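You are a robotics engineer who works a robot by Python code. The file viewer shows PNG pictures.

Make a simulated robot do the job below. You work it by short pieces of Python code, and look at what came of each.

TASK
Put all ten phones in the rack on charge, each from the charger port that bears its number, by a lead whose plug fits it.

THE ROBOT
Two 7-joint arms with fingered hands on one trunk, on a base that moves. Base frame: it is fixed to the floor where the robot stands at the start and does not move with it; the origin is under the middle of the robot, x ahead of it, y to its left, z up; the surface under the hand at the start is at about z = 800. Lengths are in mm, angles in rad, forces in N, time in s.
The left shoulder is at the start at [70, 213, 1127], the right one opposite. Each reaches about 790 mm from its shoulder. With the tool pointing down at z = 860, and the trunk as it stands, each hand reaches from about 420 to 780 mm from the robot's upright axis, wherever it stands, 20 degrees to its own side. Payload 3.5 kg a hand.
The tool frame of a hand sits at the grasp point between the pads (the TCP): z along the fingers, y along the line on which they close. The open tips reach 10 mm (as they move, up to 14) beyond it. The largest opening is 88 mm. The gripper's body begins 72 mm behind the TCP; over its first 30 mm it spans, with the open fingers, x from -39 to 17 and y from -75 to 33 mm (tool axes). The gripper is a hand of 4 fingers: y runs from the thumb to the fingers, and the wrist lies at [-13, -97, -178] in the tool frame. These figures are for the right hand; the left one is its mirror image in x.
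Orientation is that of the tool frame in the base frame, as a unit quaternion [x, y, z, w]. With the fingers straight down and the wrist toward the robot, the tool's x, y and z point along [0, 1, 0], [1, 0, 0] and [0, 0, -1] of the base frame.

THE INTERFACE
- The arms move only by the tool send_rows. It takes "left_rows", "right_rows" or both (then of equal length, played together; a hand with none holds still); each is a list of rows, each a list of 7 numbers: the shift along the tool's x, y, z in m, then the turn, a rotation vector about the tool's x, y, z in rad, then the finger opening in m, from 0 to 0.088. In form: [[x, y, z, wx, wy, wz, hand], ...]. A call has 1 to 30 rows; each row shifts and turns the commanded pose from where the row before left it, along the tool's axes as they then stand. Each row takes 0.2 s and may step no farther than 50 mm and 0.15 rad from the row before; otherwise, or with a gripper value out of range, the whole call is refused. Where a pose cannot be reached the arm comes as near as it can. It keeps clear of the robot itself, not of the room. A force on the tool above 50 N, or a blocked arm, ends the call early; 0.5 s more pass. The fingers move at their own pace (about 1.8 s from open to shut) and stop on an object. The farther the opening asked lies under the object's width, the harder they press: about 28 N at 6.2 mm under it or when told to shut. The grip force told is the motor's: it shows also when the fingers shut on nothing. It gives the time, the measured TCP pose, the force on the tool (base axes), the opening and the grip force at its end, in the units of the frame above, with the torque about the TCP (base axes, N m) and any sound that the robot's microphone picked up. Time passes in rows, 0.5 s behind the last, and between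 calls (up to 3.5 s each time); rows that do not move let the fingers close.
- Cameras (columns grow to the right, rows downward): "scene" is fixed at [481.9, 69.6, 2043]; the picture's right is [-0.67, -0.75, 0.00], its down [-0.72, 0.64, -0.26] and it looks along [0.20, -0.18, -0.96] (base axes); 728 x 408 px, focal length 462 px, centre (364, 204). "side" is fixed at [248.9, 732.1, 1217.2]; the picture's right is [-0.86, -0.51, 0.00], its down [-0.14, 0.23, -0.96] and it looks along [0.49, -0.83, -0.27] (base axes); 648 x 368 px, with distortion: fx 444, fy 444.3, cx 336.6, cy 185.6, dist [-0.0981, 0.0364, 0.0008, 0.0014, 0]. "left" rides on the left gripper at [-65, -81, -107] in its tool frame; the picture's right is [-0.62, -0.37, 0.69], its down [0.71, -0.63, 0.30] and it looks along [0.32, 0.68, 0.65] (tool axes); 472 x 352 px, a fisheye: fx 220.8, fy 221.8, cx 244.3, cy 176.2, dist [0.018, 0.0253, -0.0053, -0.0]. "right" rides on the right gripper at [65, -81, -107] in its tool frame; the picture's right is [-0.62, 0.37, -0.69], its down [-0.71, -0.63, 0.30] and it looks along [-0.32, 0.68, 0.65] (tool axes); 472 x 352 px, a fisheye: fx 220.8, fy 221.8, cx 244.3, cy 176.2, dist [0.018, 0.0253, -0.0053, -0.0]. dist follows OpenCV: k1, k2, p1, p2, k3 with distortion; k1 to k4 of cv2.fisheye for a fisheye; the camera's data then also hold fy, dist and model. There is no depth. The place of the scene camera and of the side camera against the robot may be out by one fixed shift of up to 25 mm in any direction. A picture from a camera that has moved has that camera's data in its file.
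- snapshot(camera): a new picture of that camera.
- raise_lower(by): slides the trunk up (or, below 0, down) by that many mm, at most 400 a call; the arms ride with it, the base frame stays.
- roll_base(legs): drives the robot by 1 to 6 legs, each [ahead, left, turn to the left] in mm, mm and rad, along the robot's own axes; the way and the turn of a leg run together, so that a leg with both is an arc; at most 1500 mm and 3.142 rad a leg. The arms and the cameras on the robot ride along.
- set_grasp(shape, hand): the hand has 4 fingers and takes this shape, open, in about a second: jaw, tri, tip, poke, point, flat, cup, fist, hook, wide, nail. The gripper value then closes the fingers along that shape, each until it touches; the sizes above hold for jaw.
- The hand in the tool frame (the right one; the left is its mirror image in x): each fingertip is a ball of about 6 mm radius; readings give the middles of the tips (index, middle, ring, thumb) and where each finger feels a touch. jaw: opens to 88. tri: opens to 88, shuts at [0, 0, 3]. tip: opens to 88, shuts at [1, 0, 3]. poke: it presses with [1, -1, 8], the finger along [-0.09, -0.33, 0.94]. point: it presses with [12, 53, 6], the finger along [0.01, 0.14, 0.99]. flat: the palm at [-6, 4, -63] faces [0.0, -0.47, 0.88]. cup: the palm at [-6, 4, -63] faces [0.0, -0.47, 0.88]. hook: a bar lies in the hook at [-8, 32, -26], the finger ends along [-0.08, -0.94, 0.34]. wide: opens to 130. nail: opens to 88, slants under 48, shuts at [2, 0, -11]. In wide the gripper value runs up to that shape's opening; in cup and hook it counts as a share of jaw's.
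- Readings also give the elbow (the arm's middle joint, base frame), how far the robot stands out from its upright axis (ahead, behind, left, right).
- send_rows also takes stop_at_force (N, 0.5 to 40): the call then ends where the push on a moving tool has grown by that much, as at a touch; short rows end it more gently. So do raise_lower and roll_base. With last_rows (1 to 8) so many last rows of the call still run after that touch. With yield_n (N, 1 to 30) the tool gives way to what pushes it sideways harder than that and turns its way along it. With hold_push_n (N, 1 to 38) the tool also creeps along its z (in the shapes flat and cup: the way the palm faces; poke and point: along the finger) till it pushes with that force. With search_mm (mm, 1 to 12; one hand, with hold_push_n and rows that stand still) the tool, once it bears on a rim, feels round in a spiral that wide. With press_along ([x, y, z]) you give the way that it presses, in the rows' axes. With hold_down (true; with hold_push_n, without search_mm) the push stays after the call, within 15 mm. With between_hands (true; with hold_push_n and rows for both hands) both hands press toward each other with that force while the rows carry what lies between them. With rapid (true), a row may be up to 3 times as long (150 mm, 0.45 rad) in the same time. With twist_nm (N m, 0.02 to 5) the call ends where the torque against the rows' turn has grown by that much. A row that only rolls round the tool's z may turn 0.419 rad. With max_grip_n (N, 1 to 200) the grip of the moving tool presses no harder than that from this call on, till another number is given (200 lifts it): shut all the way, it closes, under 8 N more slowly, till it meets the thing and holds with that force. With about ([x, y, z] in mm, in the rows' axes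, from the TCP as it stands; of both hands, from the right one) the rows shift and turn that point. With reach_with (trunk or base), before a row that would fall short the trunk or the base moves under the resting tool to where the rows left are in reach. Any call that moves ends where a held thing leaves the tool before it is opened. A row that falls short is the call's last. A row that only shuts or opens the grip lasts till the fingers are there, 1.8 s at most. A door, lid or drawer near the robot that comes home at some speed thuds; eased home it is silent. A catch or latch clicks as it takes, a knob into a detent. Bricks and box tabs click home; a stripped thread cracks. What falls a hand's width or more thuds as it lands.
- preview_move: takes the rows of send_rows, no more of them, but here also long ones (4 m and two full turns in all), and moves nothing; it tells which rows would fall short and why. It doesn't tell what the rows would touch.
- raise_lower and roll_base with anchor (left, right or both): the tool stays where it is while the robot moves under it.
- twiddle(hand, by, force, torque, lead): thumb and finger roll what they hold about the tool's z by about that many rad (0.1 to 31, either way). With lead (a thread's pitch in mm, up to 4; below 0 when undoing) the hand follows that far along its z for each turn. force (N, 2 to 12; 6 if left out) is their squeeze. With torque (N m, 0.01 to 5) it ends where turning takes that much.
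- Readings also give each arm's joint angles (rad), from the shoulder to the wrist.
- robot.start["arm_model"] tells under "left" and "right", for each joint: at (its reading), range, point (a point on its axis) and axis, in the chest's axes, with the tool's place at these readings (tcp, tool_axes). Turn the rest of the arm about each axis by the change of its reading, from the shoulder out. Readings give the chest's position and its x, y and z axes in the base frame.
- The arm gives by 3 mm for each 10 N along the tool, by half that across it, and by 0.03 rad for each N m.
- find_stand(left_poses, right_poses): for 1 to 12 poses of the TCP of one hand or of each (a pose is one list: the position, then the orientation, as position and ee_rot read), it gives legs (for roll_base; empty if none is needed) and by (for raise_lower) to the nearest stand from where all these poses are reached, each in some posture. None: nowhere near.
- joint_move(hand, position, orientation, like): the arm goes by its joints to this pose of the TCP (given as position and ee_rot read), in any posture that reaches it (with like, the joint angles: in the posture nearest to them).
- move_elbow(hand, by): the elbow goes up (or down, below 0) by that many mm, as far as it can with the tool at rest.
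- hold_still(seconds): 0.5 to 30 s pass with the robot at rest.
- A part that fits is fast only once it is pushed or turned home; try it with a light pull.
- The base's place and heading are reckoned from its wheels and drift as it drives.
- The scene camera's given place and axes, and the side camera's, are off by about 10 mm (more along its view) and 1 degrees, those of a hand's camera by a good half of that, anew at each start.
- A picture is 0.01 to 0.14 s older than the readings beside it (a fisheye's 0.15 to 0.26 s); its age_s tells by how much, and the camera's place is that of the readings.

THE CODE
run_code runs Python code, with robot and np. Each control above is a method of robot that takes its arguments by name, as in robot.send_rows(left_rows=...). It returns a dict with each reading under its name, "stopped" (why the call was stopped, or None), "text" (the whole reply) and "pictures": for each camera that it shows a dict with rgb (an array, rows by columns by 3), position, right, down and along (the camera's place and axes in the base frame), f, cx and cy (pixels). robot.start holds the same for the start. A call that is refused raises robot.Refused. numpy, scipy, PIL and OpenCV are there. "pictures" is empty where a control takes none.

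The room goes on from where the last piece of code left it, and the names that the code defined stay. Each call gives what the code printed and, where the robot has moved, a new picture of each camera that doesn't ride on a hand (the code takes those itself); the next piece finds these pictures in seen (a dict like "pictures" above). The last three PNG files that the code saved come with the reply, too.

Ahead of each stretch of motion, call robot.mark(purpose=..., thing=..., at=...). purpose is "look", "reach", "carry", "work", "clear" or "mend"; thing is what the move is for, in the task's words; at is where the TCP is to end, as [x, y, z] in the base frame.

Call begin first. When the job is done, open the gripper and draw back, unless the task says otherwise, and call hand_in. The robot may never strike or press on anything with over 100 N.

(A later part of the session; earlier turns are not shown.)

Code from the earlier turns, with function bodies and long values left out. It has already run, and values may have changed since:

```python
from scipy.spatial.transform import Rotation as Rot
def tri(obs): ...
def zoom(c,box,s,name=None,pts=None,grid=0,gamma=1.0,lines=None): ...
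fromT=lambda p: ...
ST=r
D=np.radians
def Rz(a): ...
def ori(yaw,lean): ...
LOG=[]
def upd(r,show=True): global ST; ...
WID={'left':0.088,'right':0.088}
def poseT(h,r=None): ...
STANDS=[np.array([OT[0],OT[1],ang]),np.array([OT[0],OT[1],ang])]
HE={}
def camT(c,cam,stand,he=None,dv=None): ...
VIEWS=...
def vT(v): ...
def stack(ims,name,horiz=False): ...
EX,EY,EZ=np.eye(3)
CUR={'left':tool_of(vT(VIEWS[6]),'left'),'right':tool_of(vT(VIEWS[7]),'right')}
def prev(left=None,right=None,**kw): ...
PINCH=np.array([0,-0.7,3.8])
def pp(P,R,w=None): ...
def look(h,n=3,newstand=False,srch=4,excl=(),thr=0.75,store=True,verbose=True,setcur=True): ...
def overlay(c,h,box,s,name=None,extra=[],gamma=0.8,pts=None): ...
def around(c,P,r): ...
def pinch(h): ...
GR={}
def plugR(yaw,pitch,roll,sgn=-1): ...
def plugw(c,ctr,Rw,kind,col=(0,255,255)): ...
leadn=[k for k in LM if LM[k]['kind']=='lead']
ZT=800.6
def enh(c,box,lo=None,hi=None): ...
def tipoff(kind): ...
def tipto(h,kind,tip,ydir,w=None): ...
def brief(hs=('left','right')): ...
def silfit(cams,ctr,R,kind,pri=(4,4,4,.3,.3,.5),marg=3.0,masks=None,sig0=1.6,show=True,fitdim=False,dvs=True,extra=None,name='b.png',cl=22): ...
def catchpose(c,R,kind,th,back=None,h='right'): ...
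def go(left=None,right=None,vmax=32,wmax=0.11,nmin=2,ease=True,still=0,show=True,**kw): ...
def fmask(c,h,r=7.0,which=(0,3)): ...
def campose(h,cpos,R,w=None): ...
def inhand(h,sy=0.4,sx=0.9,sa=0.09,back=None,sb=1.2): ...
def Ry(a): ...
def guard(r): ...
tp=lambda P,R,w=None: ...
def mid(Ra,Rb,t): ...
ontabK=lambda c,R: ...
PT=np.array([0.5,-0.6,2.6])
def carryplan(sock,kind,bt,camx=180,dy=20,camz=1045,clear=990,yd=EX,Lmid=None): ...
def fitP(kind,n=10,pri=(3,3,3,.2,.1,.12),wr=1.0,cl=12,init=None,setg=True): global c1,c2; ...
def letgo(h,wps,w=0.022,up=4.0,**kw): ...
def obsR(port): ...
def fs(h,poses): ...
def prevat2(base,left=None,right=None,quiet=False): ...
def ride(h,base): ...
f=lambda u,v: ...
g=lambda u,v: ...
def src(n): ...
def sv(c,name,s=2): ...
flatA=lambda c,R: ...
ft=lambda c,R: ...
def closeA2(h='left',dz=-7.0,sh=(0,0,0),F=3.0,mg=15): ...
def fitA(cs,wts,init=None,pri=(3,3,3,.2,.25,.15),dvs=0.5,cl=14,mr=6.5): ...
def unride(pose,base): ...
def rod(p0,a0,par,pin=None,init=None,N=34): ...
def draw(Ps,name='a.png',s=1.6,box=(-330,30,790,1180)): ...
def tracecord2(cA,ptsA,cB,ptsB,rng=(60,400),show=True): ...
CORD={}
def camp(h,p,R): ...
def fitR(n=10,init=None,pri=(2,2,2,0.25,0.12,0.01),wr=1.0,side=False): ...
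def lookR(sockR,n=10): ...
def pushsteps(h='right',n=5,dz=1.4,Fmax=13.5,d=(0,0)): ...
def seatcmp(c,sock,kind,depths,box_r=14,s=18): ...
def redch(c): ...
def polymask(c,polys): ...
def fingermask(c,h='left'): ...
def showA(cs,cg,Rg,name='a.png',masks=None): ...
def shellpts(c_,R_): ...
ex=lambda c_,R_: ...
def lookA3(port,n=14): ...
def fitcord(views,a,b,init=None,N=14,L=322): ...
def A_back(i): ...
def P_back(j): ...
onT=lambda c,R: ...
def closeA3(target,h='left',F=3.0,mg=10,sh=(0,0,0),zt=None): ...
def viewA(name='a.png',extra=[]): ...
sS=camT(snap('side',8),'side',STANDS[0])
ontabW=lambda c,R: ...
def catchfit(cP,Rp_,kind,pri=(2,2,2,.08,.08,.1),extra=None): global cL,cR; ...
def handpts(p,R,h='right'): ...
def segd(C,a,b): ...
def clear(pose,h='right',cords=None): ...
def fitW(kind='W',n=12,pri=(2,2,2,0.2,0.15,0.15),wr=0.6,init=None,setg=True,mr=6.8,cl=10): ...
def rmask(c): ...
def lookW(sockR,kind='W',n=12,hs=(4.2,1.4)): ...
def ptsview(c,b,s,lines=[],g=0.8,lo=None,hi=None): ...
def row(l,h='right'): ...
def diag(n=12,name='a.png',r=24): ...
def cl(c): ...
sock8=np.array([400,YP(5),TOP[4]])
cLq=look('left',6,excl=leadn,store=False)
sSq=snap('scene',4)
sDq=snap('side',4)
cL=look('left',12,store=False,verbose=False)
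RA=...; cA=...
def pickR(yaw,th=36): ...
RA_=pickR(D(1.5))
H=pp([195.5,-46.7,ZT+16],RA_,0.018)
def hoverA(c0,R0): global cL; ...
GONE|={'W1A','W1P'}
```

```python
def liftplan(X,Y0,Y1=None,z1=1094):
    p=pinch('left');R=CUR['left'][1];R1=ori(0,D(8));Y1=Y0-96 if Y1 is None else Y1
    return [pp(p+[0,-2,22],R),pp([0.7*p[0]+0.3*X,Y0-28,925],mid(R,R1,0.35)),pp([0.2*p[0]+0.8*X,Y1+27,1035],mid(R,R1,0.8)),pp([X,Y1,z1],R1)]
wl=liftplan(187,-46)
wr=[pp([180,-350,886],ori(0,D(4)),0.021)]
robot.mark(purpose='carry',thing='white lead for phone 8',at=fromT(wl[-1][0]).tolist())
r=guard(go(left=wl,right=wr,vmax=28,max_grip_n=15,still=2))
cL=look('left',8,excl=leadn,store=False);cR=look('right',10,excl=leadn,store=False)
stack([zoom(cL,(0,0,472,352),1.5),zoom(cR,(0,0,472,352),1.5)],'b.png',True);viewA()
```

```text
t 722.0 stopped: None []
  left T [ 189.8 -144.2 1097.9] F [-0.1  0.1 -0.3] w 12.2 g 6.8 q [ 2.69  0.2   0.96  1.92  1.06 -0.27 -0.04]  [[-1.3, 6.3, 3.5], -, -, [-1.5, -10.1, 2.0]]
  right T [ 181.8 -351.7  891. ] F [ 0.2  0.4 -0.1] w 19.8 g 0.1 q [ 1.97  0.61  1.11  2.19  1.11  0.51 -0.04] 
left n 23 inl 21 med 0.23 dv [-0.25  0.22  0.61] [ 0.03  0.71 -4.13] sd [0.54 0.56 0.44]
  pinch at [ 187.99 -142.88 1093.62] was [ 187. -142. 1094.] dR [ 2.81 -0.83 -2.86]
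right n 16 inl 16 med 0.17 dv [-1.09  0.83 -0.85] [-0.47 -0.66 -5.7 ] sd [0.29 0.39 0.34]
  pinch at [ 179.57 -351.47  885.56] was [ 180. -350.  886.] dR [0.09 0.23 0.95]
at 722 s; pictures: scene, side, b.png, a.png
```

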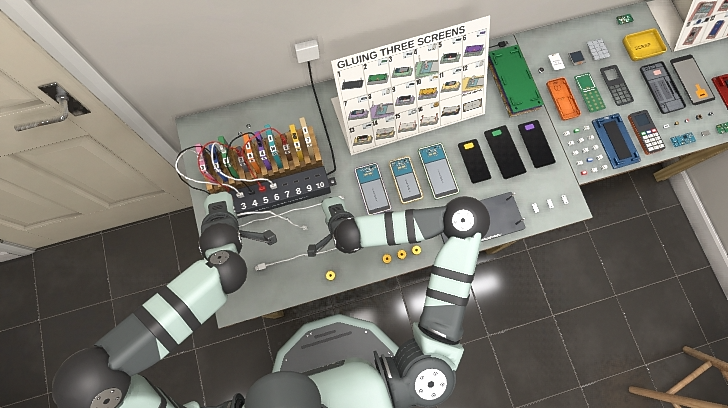

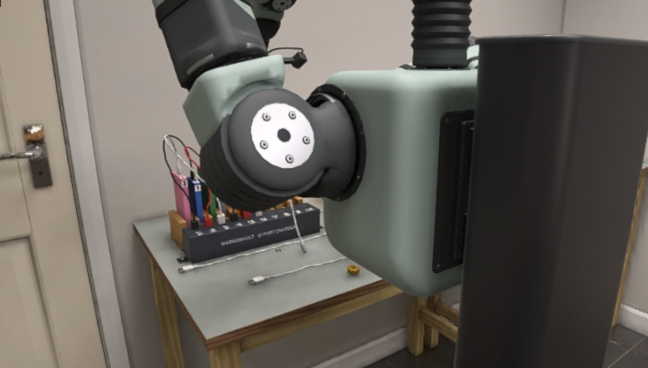

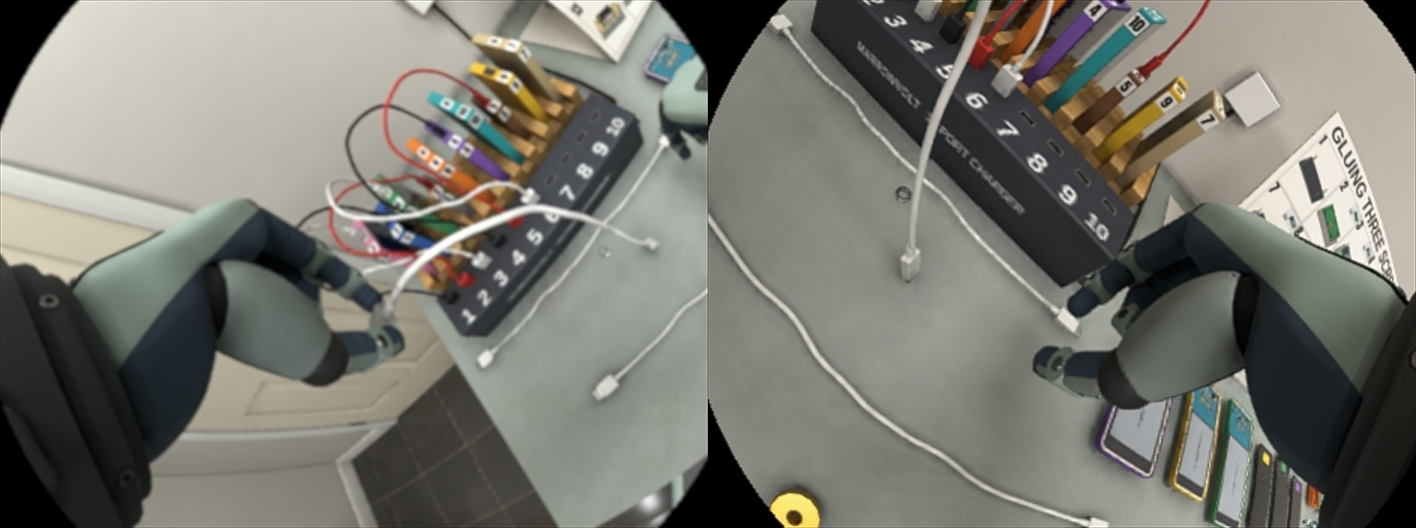

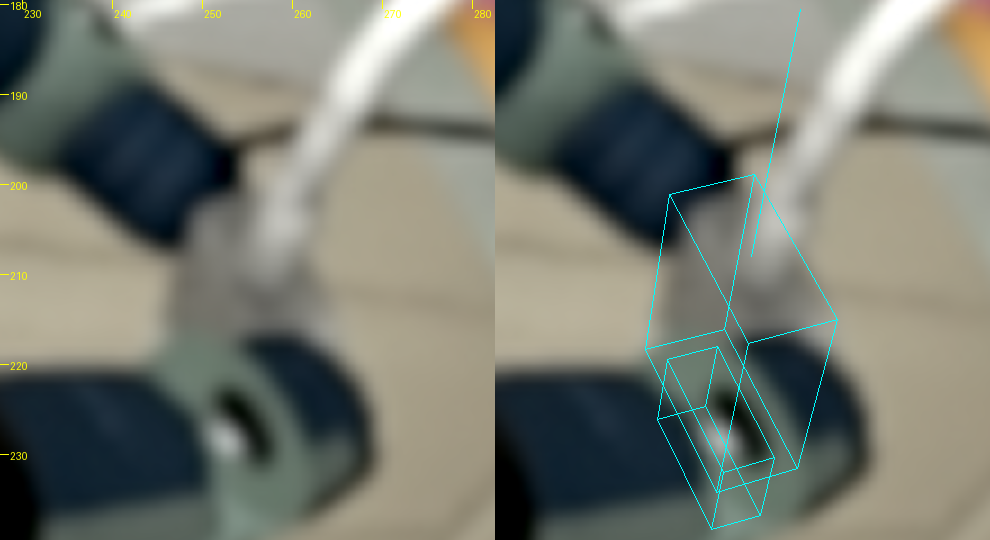

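```python
X,e=tri([(cR,(134.7,174.7)),(cL,(434.7,162))]);print(X,e)
cL=look('left',14,excl=leadn,store=False,verbose=False);cR=look('right',14,excl=leadn,store=False,verbose=False)
R0=plugR(0,D(85),0)
print(R0)
cP,RP=silfit([(cR,1.0),(cL,1.0)],X,R0,'W',extra=None,cl=14,pri=(4,4,4,.3,.3,.3),dvs=0.4)
print('tip',cP+RP[:,2]*tipoff('W'))
ims=[]
for c in(cR,cL):
    b=around(c,cP,20);ims.append(stack([zoom(enh(c,b),b,12,grid=5),zoom(enh(c,b),b,12,lines=plugw(c,cP,RP,'W'))],None))
stack(ims,'a.png',True)
```

```text
[ 185.98 -278.76  820.79] [array([-0.3,  0. ]), array([-0. , -0.2])]
[[ 0.   -1.    0.  ]
 [-1.    0.   -0.09]
 [ 0.09  0.   -1.  ]]
ctr [ 188.73 -279.01  814.82] axis [ 0.06 -0.28 -0.96] width dir [-1.   -0.05 -0.05] 
 q [-0.28 -2.75  5.97] [ 3.38 11.25 -2.41] sd [0.4  0.8  1.71] [0.82 0.65 1.65] dim [ 6.5 11.7 19.3] px [ 0.1   0.08 -0.14  0.16] cost 62.5
tip [ 189.77 -283.64  798.86]
at 722 s; pictures: b.png, a.png
```

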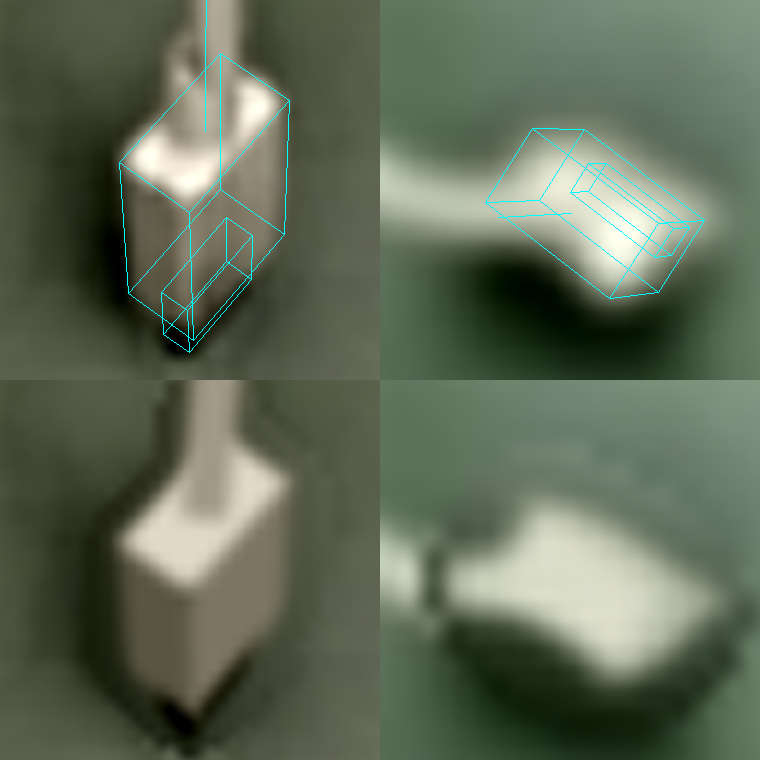

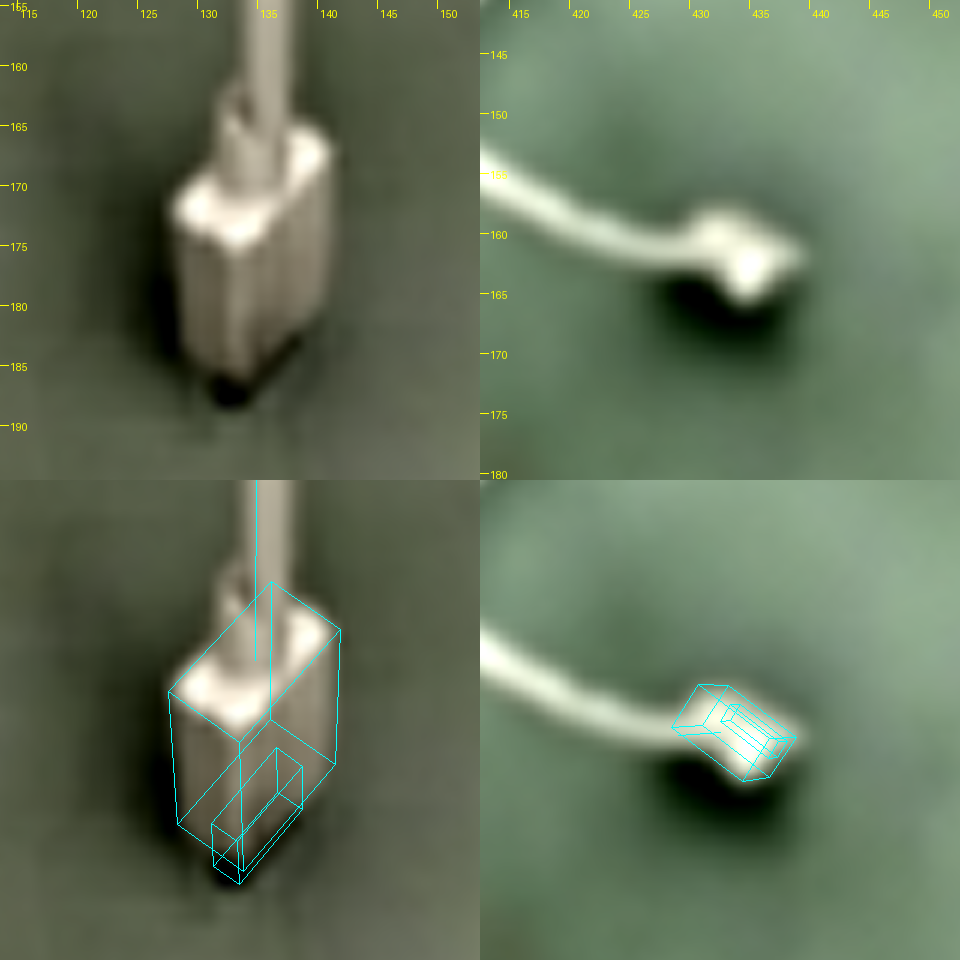

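```python
RPf=RP@np.diag([-1,-1,1.])
cP,RP=silfit([(cR,1.0),(cL,1.0)],cP+[-1,0,2],RPf,'W',extra=ontabW,cl=14,pri=(4,4,4,.3,.3,.3),dvs=0.4,show=False)
pt,Rc=catchpose(cP,RP,'W',D(68),back=5)
C0=tp(pt-Rc[:,0]*26-Rc[:,2]*10,Rc,0.021);C1=tp(pt,Rc,0.021)
print(PT,pt,Rc,C0[0],C1[0]);r=prev(right=[C0,C1])
```

```text
ctr [ 187.97 -279.1   816.65] axis [ 0.07 -0.27 -0.96] width dir [1.   0.06 0.05] 
 q [-0.05  0.22  0.21] [-0.31  0.19 -0.09] sd [0.39 0.45 0.72] [0.75 0.61 1.66] dim [ 6.5 11.7 19.3] px [ 0.11 -0.03  0.01  0.1 ] cost 60.9
[ 0.5 -0.6  2.6] [ 187.63 -277.73  821.44] [[-0.06  1.    0.05]
 [ 0.99  0.06  0.1 ]
 [ 0.1   0.05 -0.99]] [ 189.21 -305.33  831.29] [ 188.13 -278.46  824.01]
5 ['every row is in reach']
at 722 s; pictures: scene, side
```

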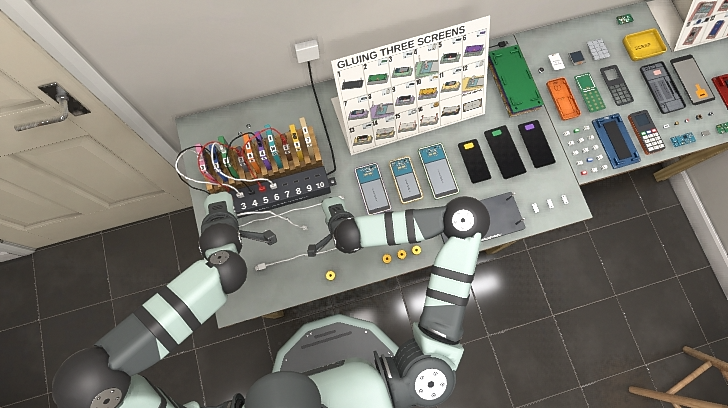

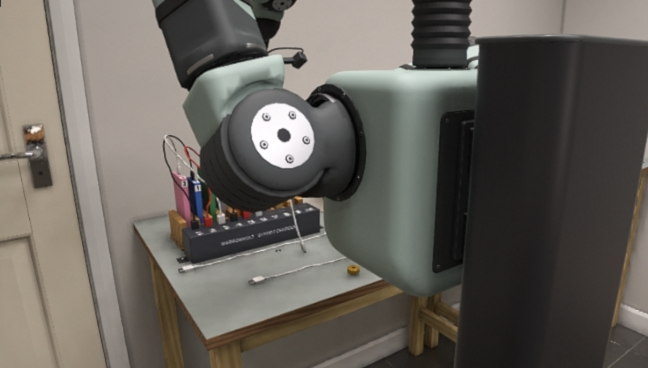

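```python
cLh=cL
robot.mark(purpose='reach',thing='small plug of the white lead for phone 8',at=fromT(C1[0]).tolist())
r=go(right=[C0,C1],vmax=24,still=2)
cP2,RP2=catchfit(cP,RP,'W',extra=ontabW)
```

```text
t 723.8 stopped: None []
  right T [ 188.2 -278.4  826.6] F [-0.   0.1  0.2] w 19.8 g 0.1 q [ 1.75  0.37  1.09  2.02  1.    0.72 -0.03] 
Traceback (most recent call last):
  File "code356", line 8, in catchfit
    cR=look('right',12,excl=leadn,store=False,verbose=False);cL=look('left',12,excl=leadn,store=False,verbose=False)
  File "code21", line 6, in look
    return locate(v,newstand,srch,excl,thr,store,verbose,setcur)
  File "code93", line 13, in locate
    h=v['cam'];c=v['c'];ct=camtool(h);c0=camT(c,h,STANDS[v['s']]);A=Rz(STANDS[v['s']][2])
                           ~~~~~~~^^^
  File "code18", line 5, in camtool
    he=HE[h] if he is None else he;p,R=MNT[h];c=dict(C0[h]);c['position']=p+R@he[:3];M=R@Rot.from_rotvec(he[3:]).as_matrix();c['right'],c['down'],c['along']=M.T;return c
                                                     ~~^^^
TypeError: tuple indices must be integers or slices, not str
at 724 s; pictures: scene, side
```

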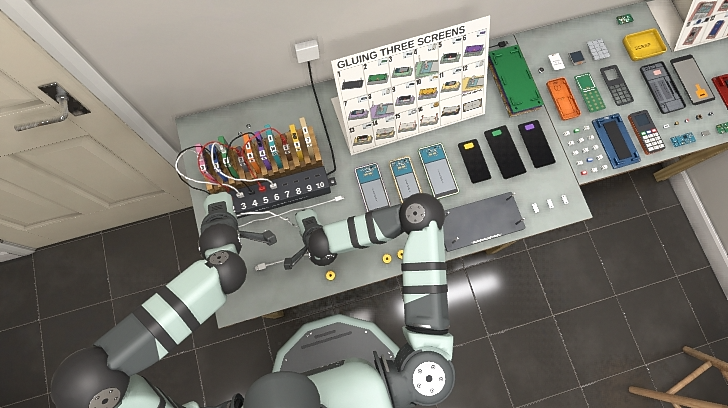

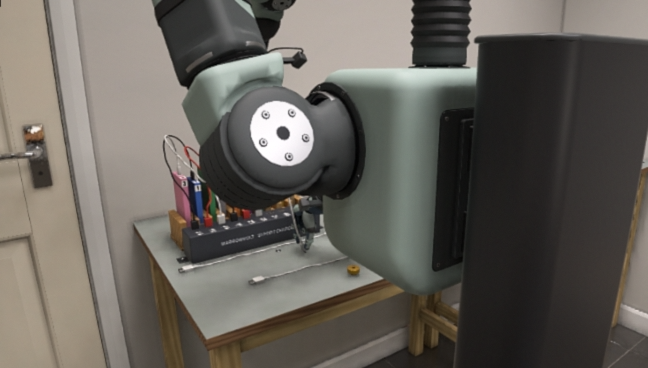

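```python
import types,builtins
Cpre,Ccatch=C0,C1
C0={h:{k:v for k,v in robot.start['pictures'][h].items()} for h in('left','right')} if 'left' in robot.start['pictures'] else None
print(robot.start['pictures'].keys(), C0 and {k:v for k,v in C0['left'].items() if k!='rgb'})
def names(co):
    s=set(co.co_names)
    for k in co.co_consts:
        if isinstance(k,types.CodeType): s|=names(k)
    return s
used={}
for k,v in list(globals().items()):
    if isinstance(v,types.FunctionType) and v.__globals__ is globals():
        for n_ in names(v.__code__):
            if n_ in globals() and not callable(globals()[n_]) and not isinstance(globals()[n_],types.ModuleType): used.setdefault(n_,[]).append(k)
print({k:v[:3] for k,v in used.items()})
```

```text
dict_keys(['scene', 'right', 'left', 'side']) {'position': array([ 378.2,  150.1, 1124.2]), 'right': array([-0.37, -0.62, -0.69]), 'down': array([-0.63,  0.71, -0.3 ]), 'along': array([ 0.68,  0.32, -0.65]), 'f': 220.8, 'cx': 244.3, 'cy': 176.2, 'fy': 221.8, 'dist': array([ 0.02,  0.03, -0.01, -0.  ]), 'model': 'fisheye', 'age_s': 0.208}
{'c_': ['proj', 'ray', 'ikb'], 'robot': ['snap', 'drive', 'send'], 'OT': ['toT', 'fromT', 'setstand'], 'RT': ['toT', 'fromT', 'baseT'], '_AM': ['fk', 'fkb'], 'r_': ['ik', 'plan', 'BA'], 'AM': ['ik', 'evalstand', 'ikall'], 'poses': ['evalstand'], 'rng': ['ikall'], 'ys': ['show'], 'xs': ['show'], 'LOG': ['upd'], 'ST': ['upd', 'brief', 'baseT'], 'STANDS': ['drive', 'vT', 'shiftstand'], 'SI': ['drive', 'setstand', 'look'], 'CUR': ['drive', 'go', 'prev'], 'WID': ['plan', 'send', 'go'], 'HE': ['camT', 'camtool', 'BA'], 'MNT': ['toolfromcam', 'camtool'], 'VIEWS': ['addlm', 'retex', 'matchview'], 'LM': ['addlm', 'retex', 'matchview'], 'C0': ['camtool'], 'TIPOBS': ['BA'], 'LEAD': ['BA'], 'x': ['BA',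 'locate', 'fitbox'], 'cams': ['BA'], 'PT': ['tp'], 'PINCH': ['pp', 'locate', 'pinch'], 'GONE': ['locate'], 'GR': ['setgrasp', 'pluglines', 'fitgrasp'], 'CORD': ['cl', 'clear'], 'ZT': ['ontable', 'pickA', 'closeA'], 'I3': ['plugw', 'viewA', 'closeA'], 'DIM': ['tipoff', 'basis', 'silfit'], 'leadn': ['viewP', 'check', 'pickA'], 'EZ': ['upview'], 'CR': ['basis'], 'EX': ['lookP', 'seatcmp'], 'cR': ['rview', 'rlook', 'catchlook'], 'gt': ['rview'], 'sS': ['rview', 'rlook', 'catchlook'], 'c1': ['fitP'], 'sock': ['fitP', 'fitR'], 'c2': ['fitP'], 'obs': ['ex'], 'port': ['showA'], 'ZC': ['A_back'], 'TOP': ['P_back'], 'cL': ['catchfit', 'hoverA'], 'sockR': ['diag']}
at 724 s; pictures: none, as the robot has not moved
```

```python
print(cL['dist'],C0['left']['dist'],cL['f'],cR['cx'],C0['right']['cx'])
cP2,RP2=catchfit(cP,RP,'W',extra=ontabW)
```

```text
[ 0.02  0.03 -0.01 -0.  ] [ 0.02  0.03 -0.01 -0.  ] 220.8 244.3 244.3
ctr [ 187.35 -279.41  816.94] axis [ 0.02 -0.34 -0.94] width dir [ 1.    0.07 -0.01] 
 q [-0.36 -0.62 -0.24] [ 3.15 -3.72 -1.72] sd [0.34 0.63 0.68] [2.66 1.44 2.36] dim [ 6.5 11.7 19.3] px [-0.05 -0.06  0.13 -0.1 ] cost 48.6
pinch point in tool [-0.64 -0.84  2.95] axis [-0.43 -0.05  0.9 ] wdir [0.   1.   0.06] first fit [-0.7  -0.49  3.17] tips [0.0, 16.7, 3.0] [0.5, -16.9, 2.4]
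at 724 s; pictures: b.png, a.png
```

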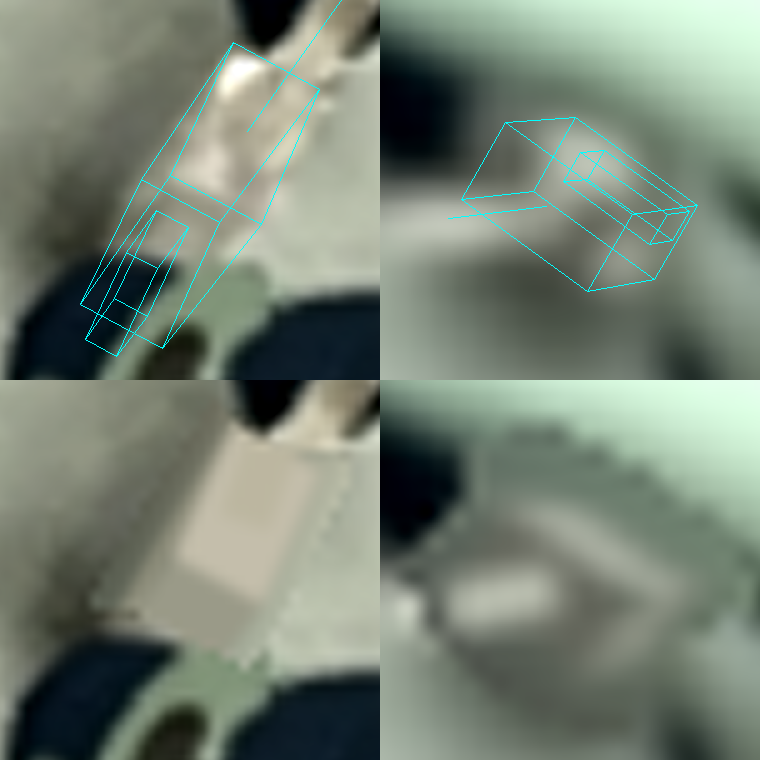

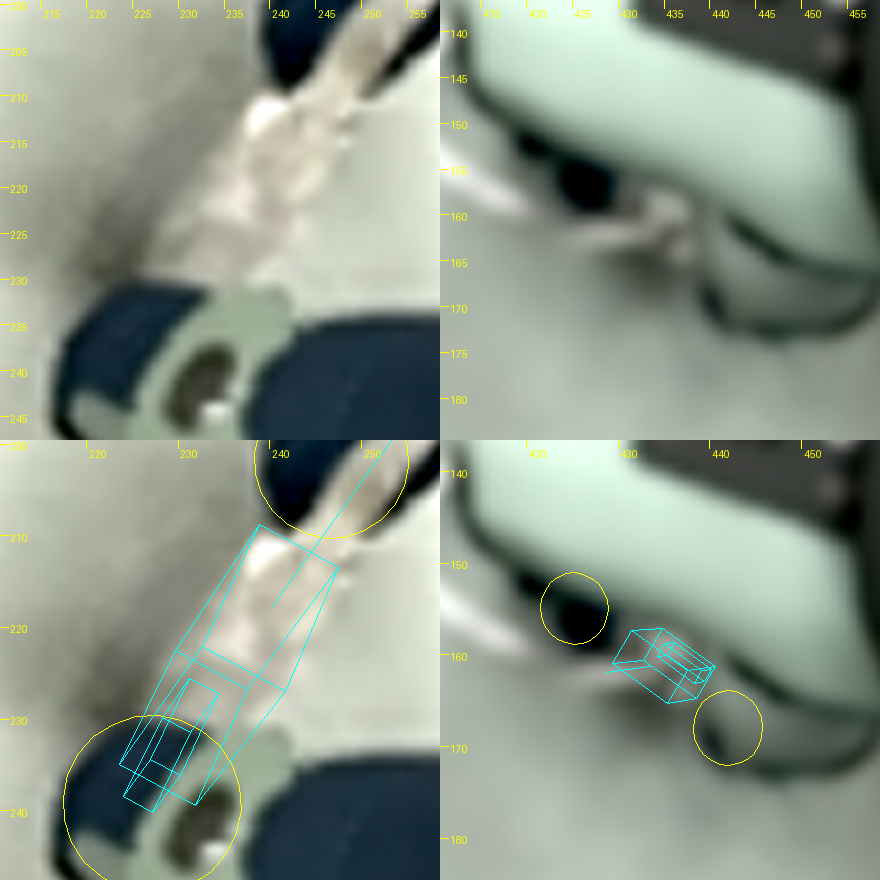

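```python
p,R=CUR['right']
r=robot.send_rows(right_rows=[[-0.0010,0,0.0002,0,0,0,0.021],[0,0,0,0,0,0,0.021],[0,0,0,0,0,0,0.0],[0,0,0,0,0,0,0.0]],max_grip_n=6);WID['right']=0.;p0=poseT('right')[0];upd(r,False);brief(['right'])
dp=poseT('right')[0]-p0;print(R.T@dp);CUR['right']=(p+dp,R)
print(row(LOG[-1]))
cm=(cP+cP2)/2;Rm=mid(RP,RP2,0.25)
cP3,RP3=catchfit(cm,Rm,'W',extra=lambda c,R_:ontabW(c,R_)+inhand('right')(c,R_),pri=(1,1,1,.04,.04,.04))
```

```text
t 725.6 stopped: None []
  right T [ 187.6 -279.4  826.7] F [-0.1 -0.  -0. ] w 7.2 g 6.1 q [ 1.75  0.38  1.09  2.02  1.    0.73 -0.04]  [[-0.4, 6.8, 3.2], -, -, [0.2, -5.3, 2.6]]
[-0.9  -0.57 -0.22]
  725.6 z  826.7 xy[766.7 -19.5] F[-0.1 -0.  -0. ] g  6.1 w  7.2 I[0.4, 9.6, 3.5] T[0.0, -9.7, 1.8] tc[-0.4, 6.8, 3.2][0.2, -5.3, 2.6]
ctr [ 188.66 -279.62  817.2 ] axis [ 0.01 -0.31 -0.95] width dir [ 1.    0.04 -0.01] 
 q [-0.51  1.   -0.22] [ 2.88 -0.83 -0.01] sd [0.23 0.33 0.54] [1.47 1.25 1.7 ] dim [ 6.5 11.7 19.3] px [-0.04 -0.01  0.02 -0.05] cost 14.0
pinch point in tool [1.02 0.21 2.28] axis [-0.4  -0.06  0.91] wdir [-0.02  1.    0.06] first fit [ 1.33 -1.04  2.63] tips [0.4, 9.6, 3.5] [0.0, -9.7, 1.8]
at 726 s; pictures: scene, side, b.png, a.png
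```

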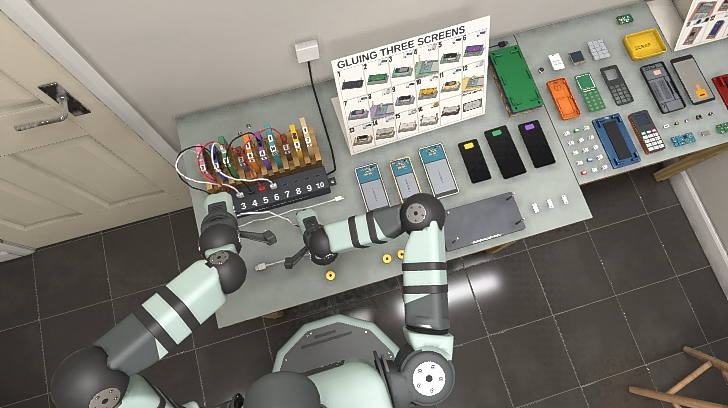

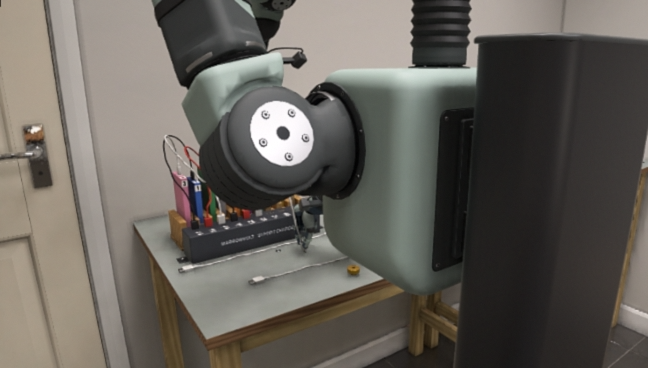

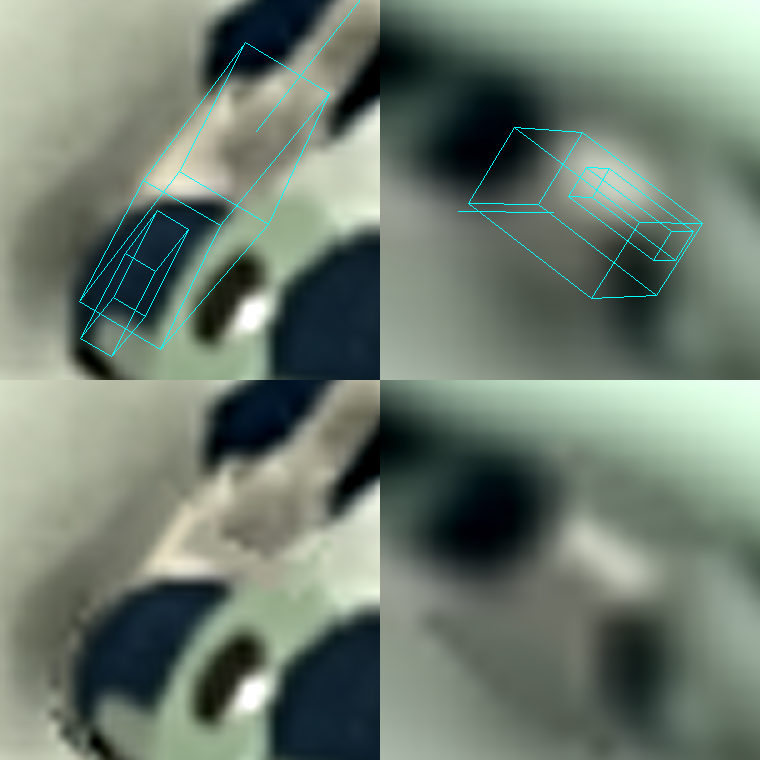

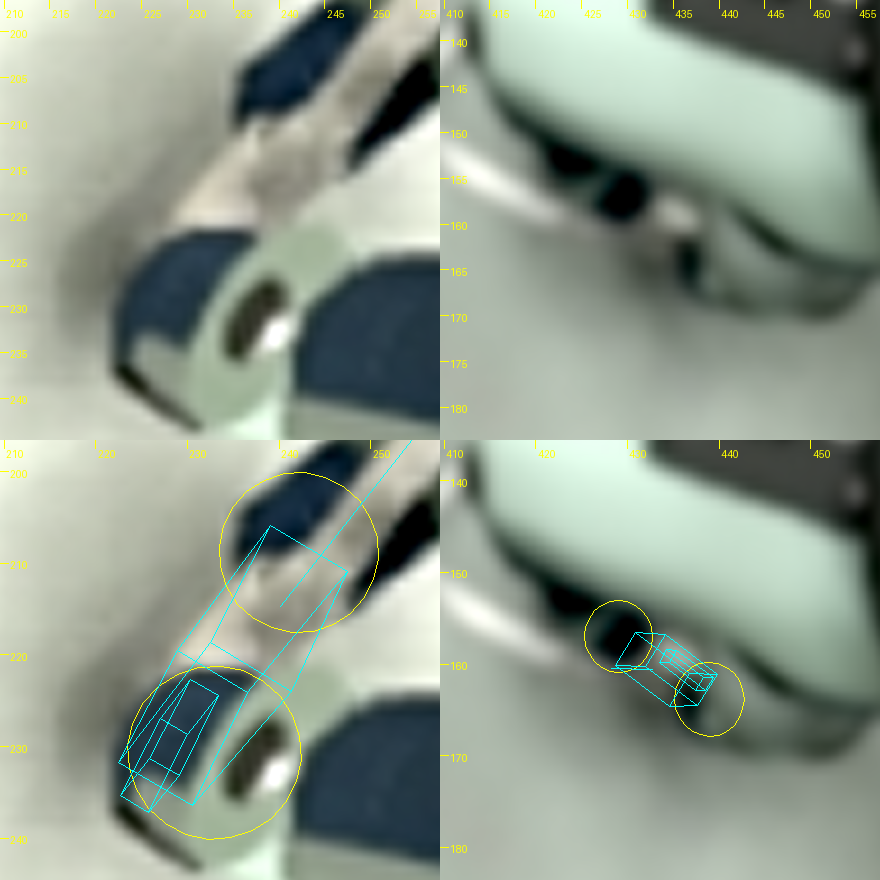

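```python
ax=np.array([-0.39,-0.02,0.92]);ax/=np.linalg.norm(ax);y=np.array([0,1,0.]);y=y-ax*(y@ax);y/=np.linalg.norm(y)
GR['right']=(np.array([0.35,0.1,2.9])+5*ax,np.array([np.cross(y,ax),y,ax]).T)
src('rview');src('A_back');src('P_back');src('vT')
print(HE.keys(),[ (i,v['cam'],v['st']['t']) for i,v in enumerate(VIEWS)][-5:])
print({k:v for k,v in sS.items() if k!='rgb'})
cL715,cR715=vT(VIEWS[-2]),vT(VIEWS[-1])
zoom(cLh,(190,20,400,200),6,'a.png',grid=10,lines=cl(cLh))
stack([zoom(cLq,(60,20,260,190),4,grid=10,lines=cl(cLq)),zoom(cL715,(40,0,260,160),4,grid=10,lines=cl(cL715))],'b.png',True)
```

```text
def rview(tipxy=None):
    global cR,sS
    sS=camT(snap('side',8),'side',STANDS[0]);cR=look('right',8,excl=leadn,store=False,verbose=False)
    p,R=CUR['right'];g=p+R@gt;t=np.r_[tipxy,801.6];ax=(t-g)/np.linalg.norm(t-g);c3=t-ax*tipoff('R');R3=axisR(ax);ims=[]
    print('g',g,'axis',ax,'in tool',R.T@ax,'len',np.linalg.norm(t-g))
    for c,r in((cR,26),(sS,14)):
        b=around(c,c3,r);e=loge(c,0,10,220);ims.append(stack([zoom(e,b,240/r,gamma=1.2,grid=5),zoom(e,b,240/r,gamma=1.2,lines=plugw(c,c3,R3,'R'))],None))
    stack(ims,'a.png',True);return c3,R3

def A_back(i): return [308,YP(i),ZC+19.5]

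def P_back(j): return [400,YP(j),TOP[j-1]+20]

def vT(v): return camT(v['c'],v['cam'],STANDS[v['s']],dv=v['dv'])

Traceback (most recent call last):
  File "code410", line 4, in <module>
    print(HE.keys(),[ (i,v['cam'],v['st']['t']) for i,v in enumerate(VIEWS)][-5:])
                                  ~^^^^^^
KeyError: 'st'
at 726 s; pictures: none, as the robot has not moved
```

```python
print(HE.keys(),[ (v['cam'],v['st']['t']) for v in VIEWS[-4:]])
cL715,cR715=vT(VIEWS[-2]),vT(VIEWS[-1])
zoom(cLh,(190,20,400,200),6,'a.png',grid=10,lines=cl(cLh))
stack([zoom(cLq,(60,20,260,190),4,grid=10,lines=cl(cLq)),zoom(cL715,(40,0,260,160),4,grid=10,lines=cl(cL715))],'b.png',True)
sT=camT(sSq,'scene',STANDS[0]);dT=camT(sDq,'side',STANDS[0])
stack([zoom(sT,(165,115,305,215),6,grid=10,lines=cl(sT)),zoom(dT,(150,110,290,230),5,grid=10,lines=cl(dT))],'c.png',True)
```

```text
dict_keys(['scene', 'side', 'left', 'right']) [('left', 698.3), ('right', 698.3), ('left', 714.6), ('right', 714.6)]
at 726 s; pictures: a.png, b.png, c.png
```

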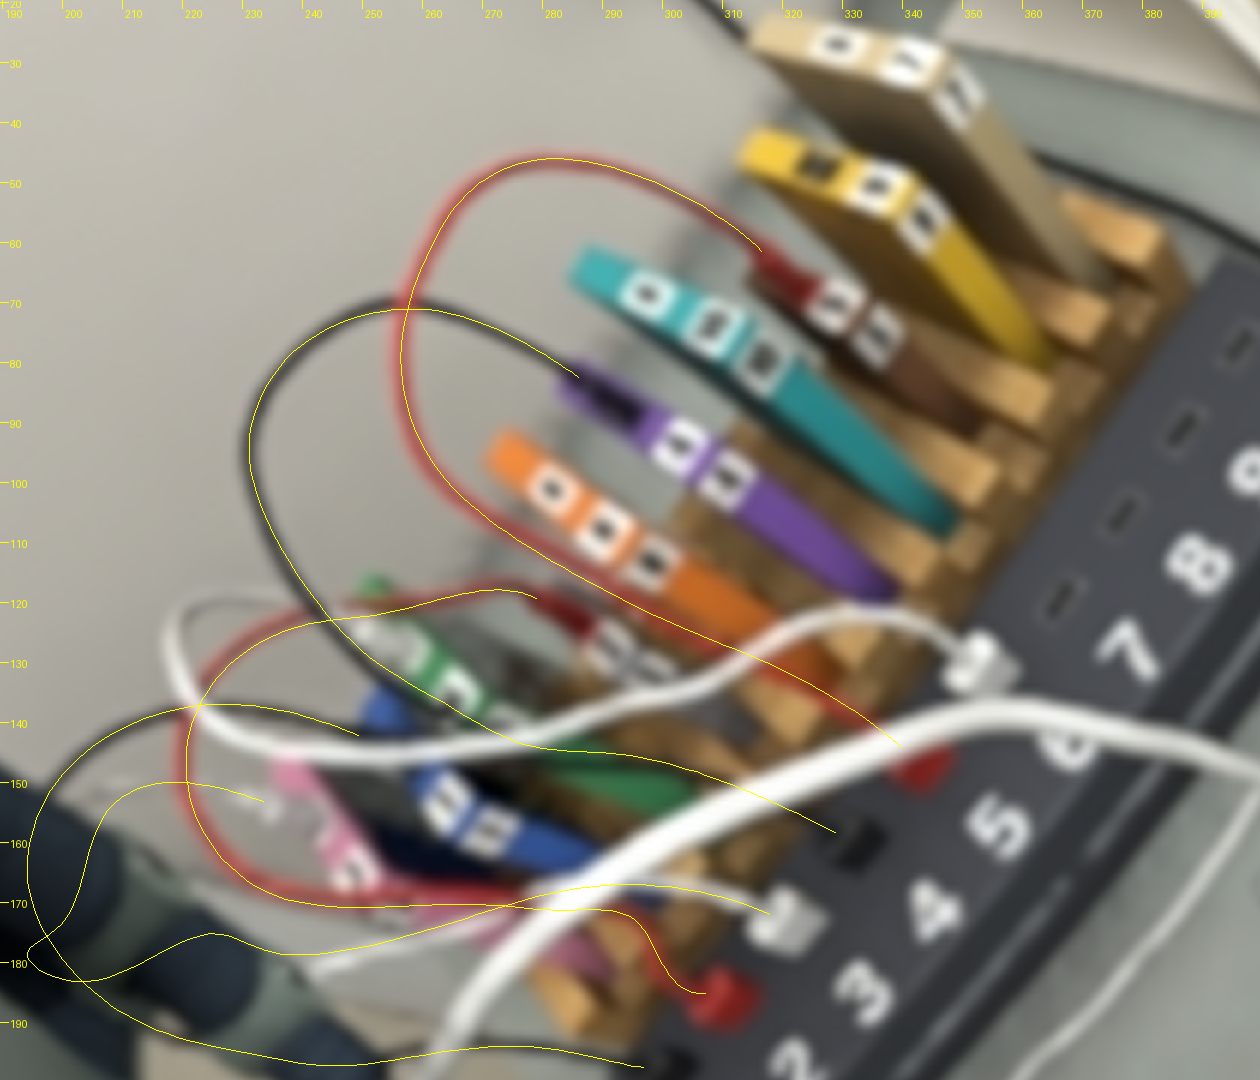

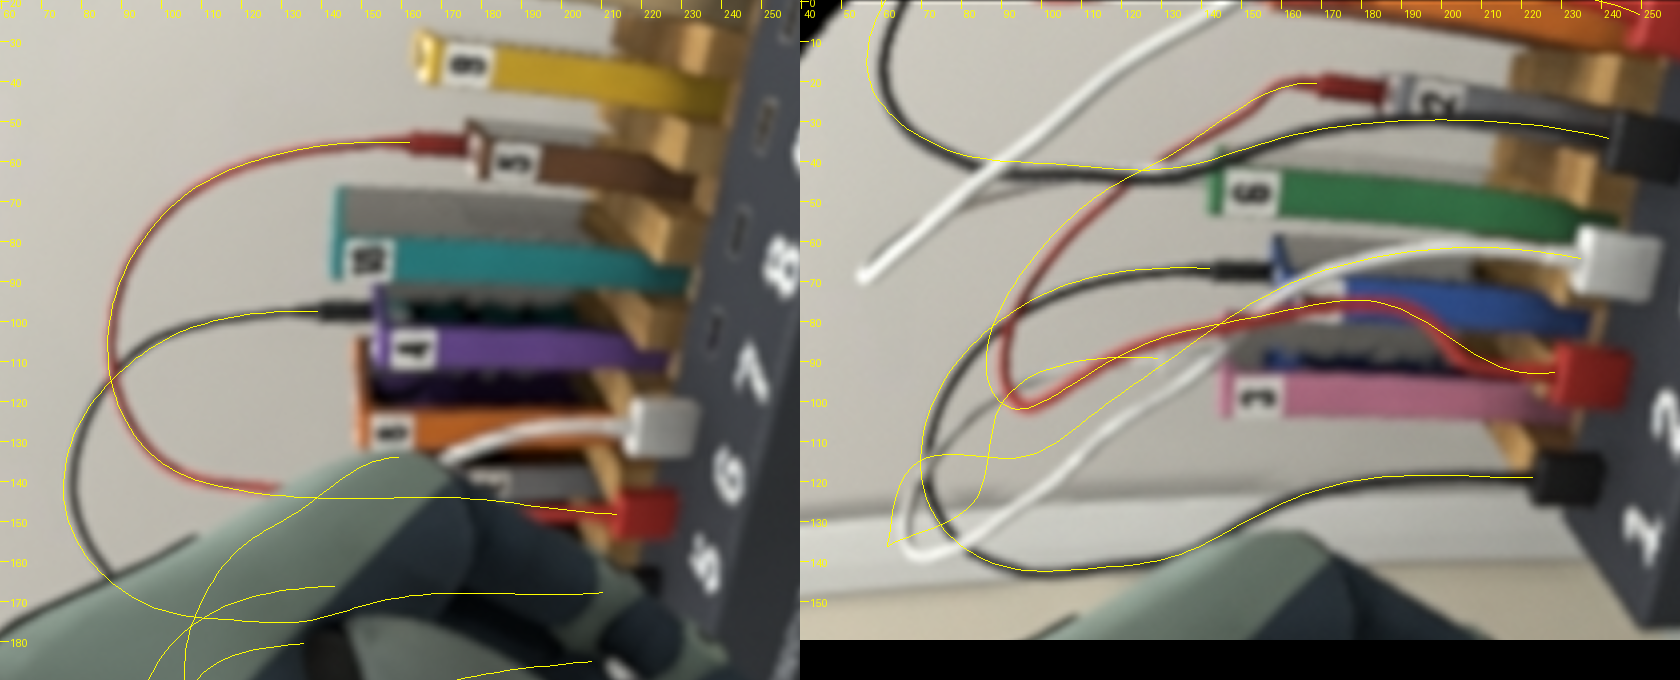

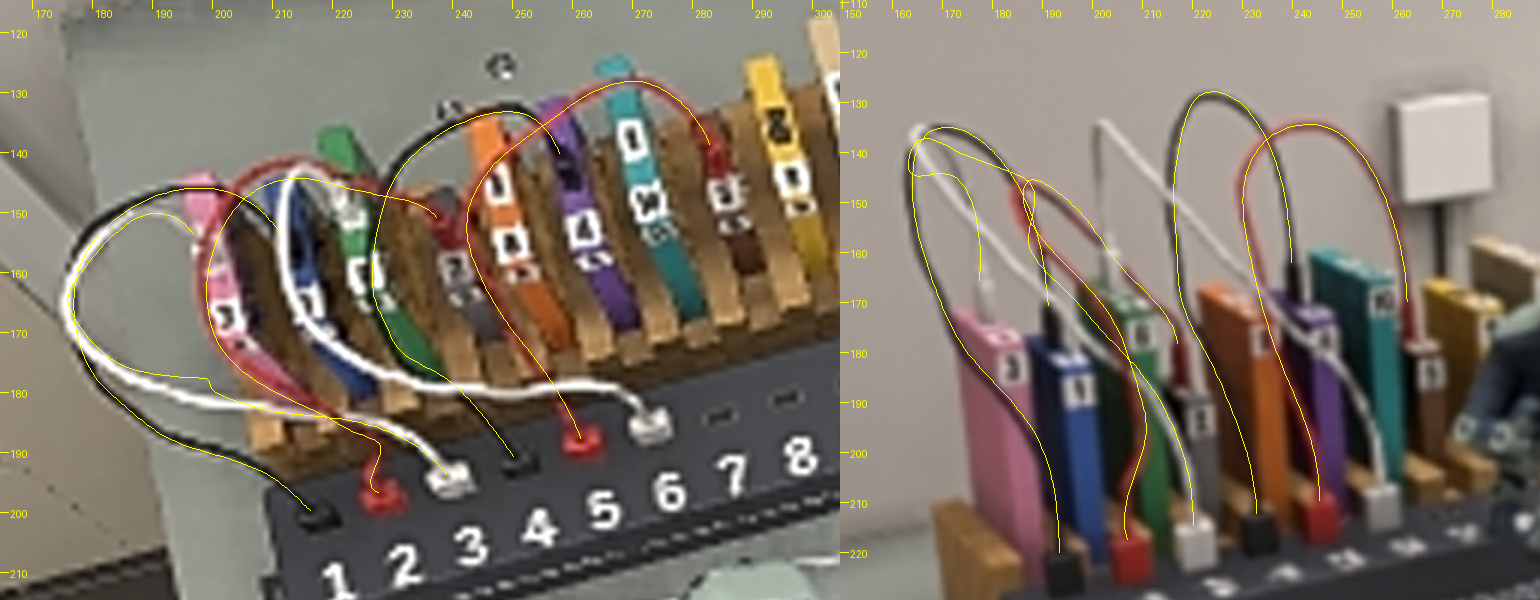

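```python
p1=[(347.5,126.7),(336.7,122),(323,125),(306.7,134.7),(283,141.7),(256.7,145.8),(233,144),(220,135),(218,126.7),(226.7,119.5),(240,121)]
p2=[(269,180),(248,180),(231.7,178.8),(218,171.7),(212.5,160),(212.5,146.7),(215.8,143),(220.8,145.8)]
p3=[(258,200),(250,182),(236,169),(220,154),(208,140),(202.6,134.4),(201.6,150)]
o=lambda p:np.array(p)-0.45
CORD[6]=fitcord([(cLh,o(p1),1),(sT,o(p2),0.7),(dT,o(p3),0.7)],A_back(6),P_back(3))
print(CORD[6][::12].round().astype(int).tolist())
sockR=sock8
T=lambda x,y,z:tipto('right','W',[x,y,z],EX)
for t in[(320,-235,1055),(380,-215,1062),(440,-190,1050),(442,-184,1020),(440,-183,990),(430,-184,975),(415,-190,969),(400,-200,965),(400,-200,951)]:
    print(t,clear(T(*t),'right'))
def los(cp,tg): return {k:int(segd(C,np.array(cp,float),tg).min()) for k,C in CORD.items() if segd(C,np.array(cp,float),tg).min()<25}
for cp in[(180,-180,1040),(180,-200,1035),(180,-230,1035),(180,-250,1035),(180,-160,1025),(200,-120,1030),(215,-90,1030),(230,-70,1030),(240,-50,1030)]:
    P=campose('left',cp,ori(D(45),D(-38)));print(cp,los(cp,sockR+[0,0,4]),(P[0]+P[1]@PINCH).round(),clear(P,'left'))
```

```text
cost 10.7 len 334.0
[[308, -230, 881], [309, -228, 915], [307, -215, 945], [302, -191, 968], [301, -170, 994], [305, -148, 1019], [318, -132, 1045], [348, -127, 1058], [379, -133, 1047], [398, -138, 1020]]
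(320, -235, 1055) {}
(380, -215, 1062) {}
(440, -190, 1050) {}
(442, -184, 1020) {}
(440, -183, 990) {4: (5, 2, [387, -209, 1049])}
(430, -184, 975) {4: (-10, 2, [389, -212, 1045]), 5: (6, 2, [376, -223, 1041])}
(415, -190, 969) {4: (-2, 2, [391, -215, 1040]), 5: (-11, 2, [375, -221, 1041])}
(400, -200, 965) {4: (-5, 6, [397, -223, 1024]), 5: (0, 2, [375, -221, 1041])}
(400, -200, 951) {4: (-4, 6, [399, -227, 1010]), 5: (-1, 13, [391, -252, 1035])}
(180, -180, 1040) {5: 5, 6: 17} [ 251. -133.  913.] {}
(180, -200, 1035) {5: 10, 6: 22} [ 251. -153.  908.] {}
(180, -230, 1035) {5: 17} [ 251. -183.  908.] {}
(180, -250, 1035) {5: 22} [ 251. -203.  908.] {}
(180, -160, 1025) {5: 1, 6: 6} [ 251. -113.  898.] {}
(200, -120, 1030) {4: 20, 5: 11, 6: 5} [271. -73. 903.] {}
(215, -90, 1030) {4: 7, 5: 20, 6: 17} [286. -43. 903.] {}
(230, -70, 1030) {4: 2, 2: 23} [301. -23. 903.] {}
(240, -50, 1030) {4: 11, 2: 13, 3: 19} [311.  -3. 903.] {}
at 726 s; pictures: none, as the robot has not moved
```

```python
Ro=ori(D(45),D(-38))
(pl,Rl),(pr,Rr)=CUR['left'],CUR['right']
Ls=campose('left',[188,-195,1102],Ro);Rh=T(322,-232,1058)
WL=[(pl+[3,12,-5],mid(Rl,Ro,0.1)),(0.65*pl+0.35*Ls[0]+[-10,35,10],mid(Rl,Ro,0.45)),(0.25*pl+0.75*Ls[0]+[-10,25,8],mid(Rl,Ro,0.85)),Ls,(Ls[0]+[4,0,6],Ro),(Ls[0]+[12,0,10],Ro),(Ls[0]+[10,3,-10],Ro)]
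WR=[(pr+[3,0,30],mid(Rr,Rh[1],0.1)),(np.array([215,-288,925.]),mid(Rr,Rh[1],0.45)),(np.array([262,-270,1025.]),mid(Rr,Rh[1],0.85)),Rh,T(385,-212,1064),T(438,-188,1050),T(443,-183,1005)]
print([np.linalg.norm(a[0]-b[0]).round() for a,b in zip(WL,WR)])
for a,b in zip(WL,WR): print(a[0].round(),b[0].round(),clear(a,'left'),clear(b,'right'))
r=prev(left=WL,right=WR,vmax=26,wmax=0.09)
```

```text
[np.float64(281.0), np.float64(228.0), np.float64(153.0), np.float64(150.0), np.float64(174.0), np.float64(193.0), np.float64(190.0)]
[ 192. -131. 1092.] [ 191. -279.  854.] {} {}
[ 203. -109. 1066.] [ 215. -288.  925.] {} {}
[ 231. -120. 1016.] [ 262. -270. 1025.] {} {}
[ 258. -146.  978.] [ 322. -233. 1082.] {} {}
[ 262. -146.  984.] [ 385. -213. 1088.] {} {}
[ 270. -146.  988.] [ 438. -189. 1074.] {} {}
[ 268. -143.  968.] [ 443. -184. 1029.] {} {4: (14, 2, [386, -207, 1050])}
23 ['every row is in reach']
at 726 s; pictures: scene, side
```

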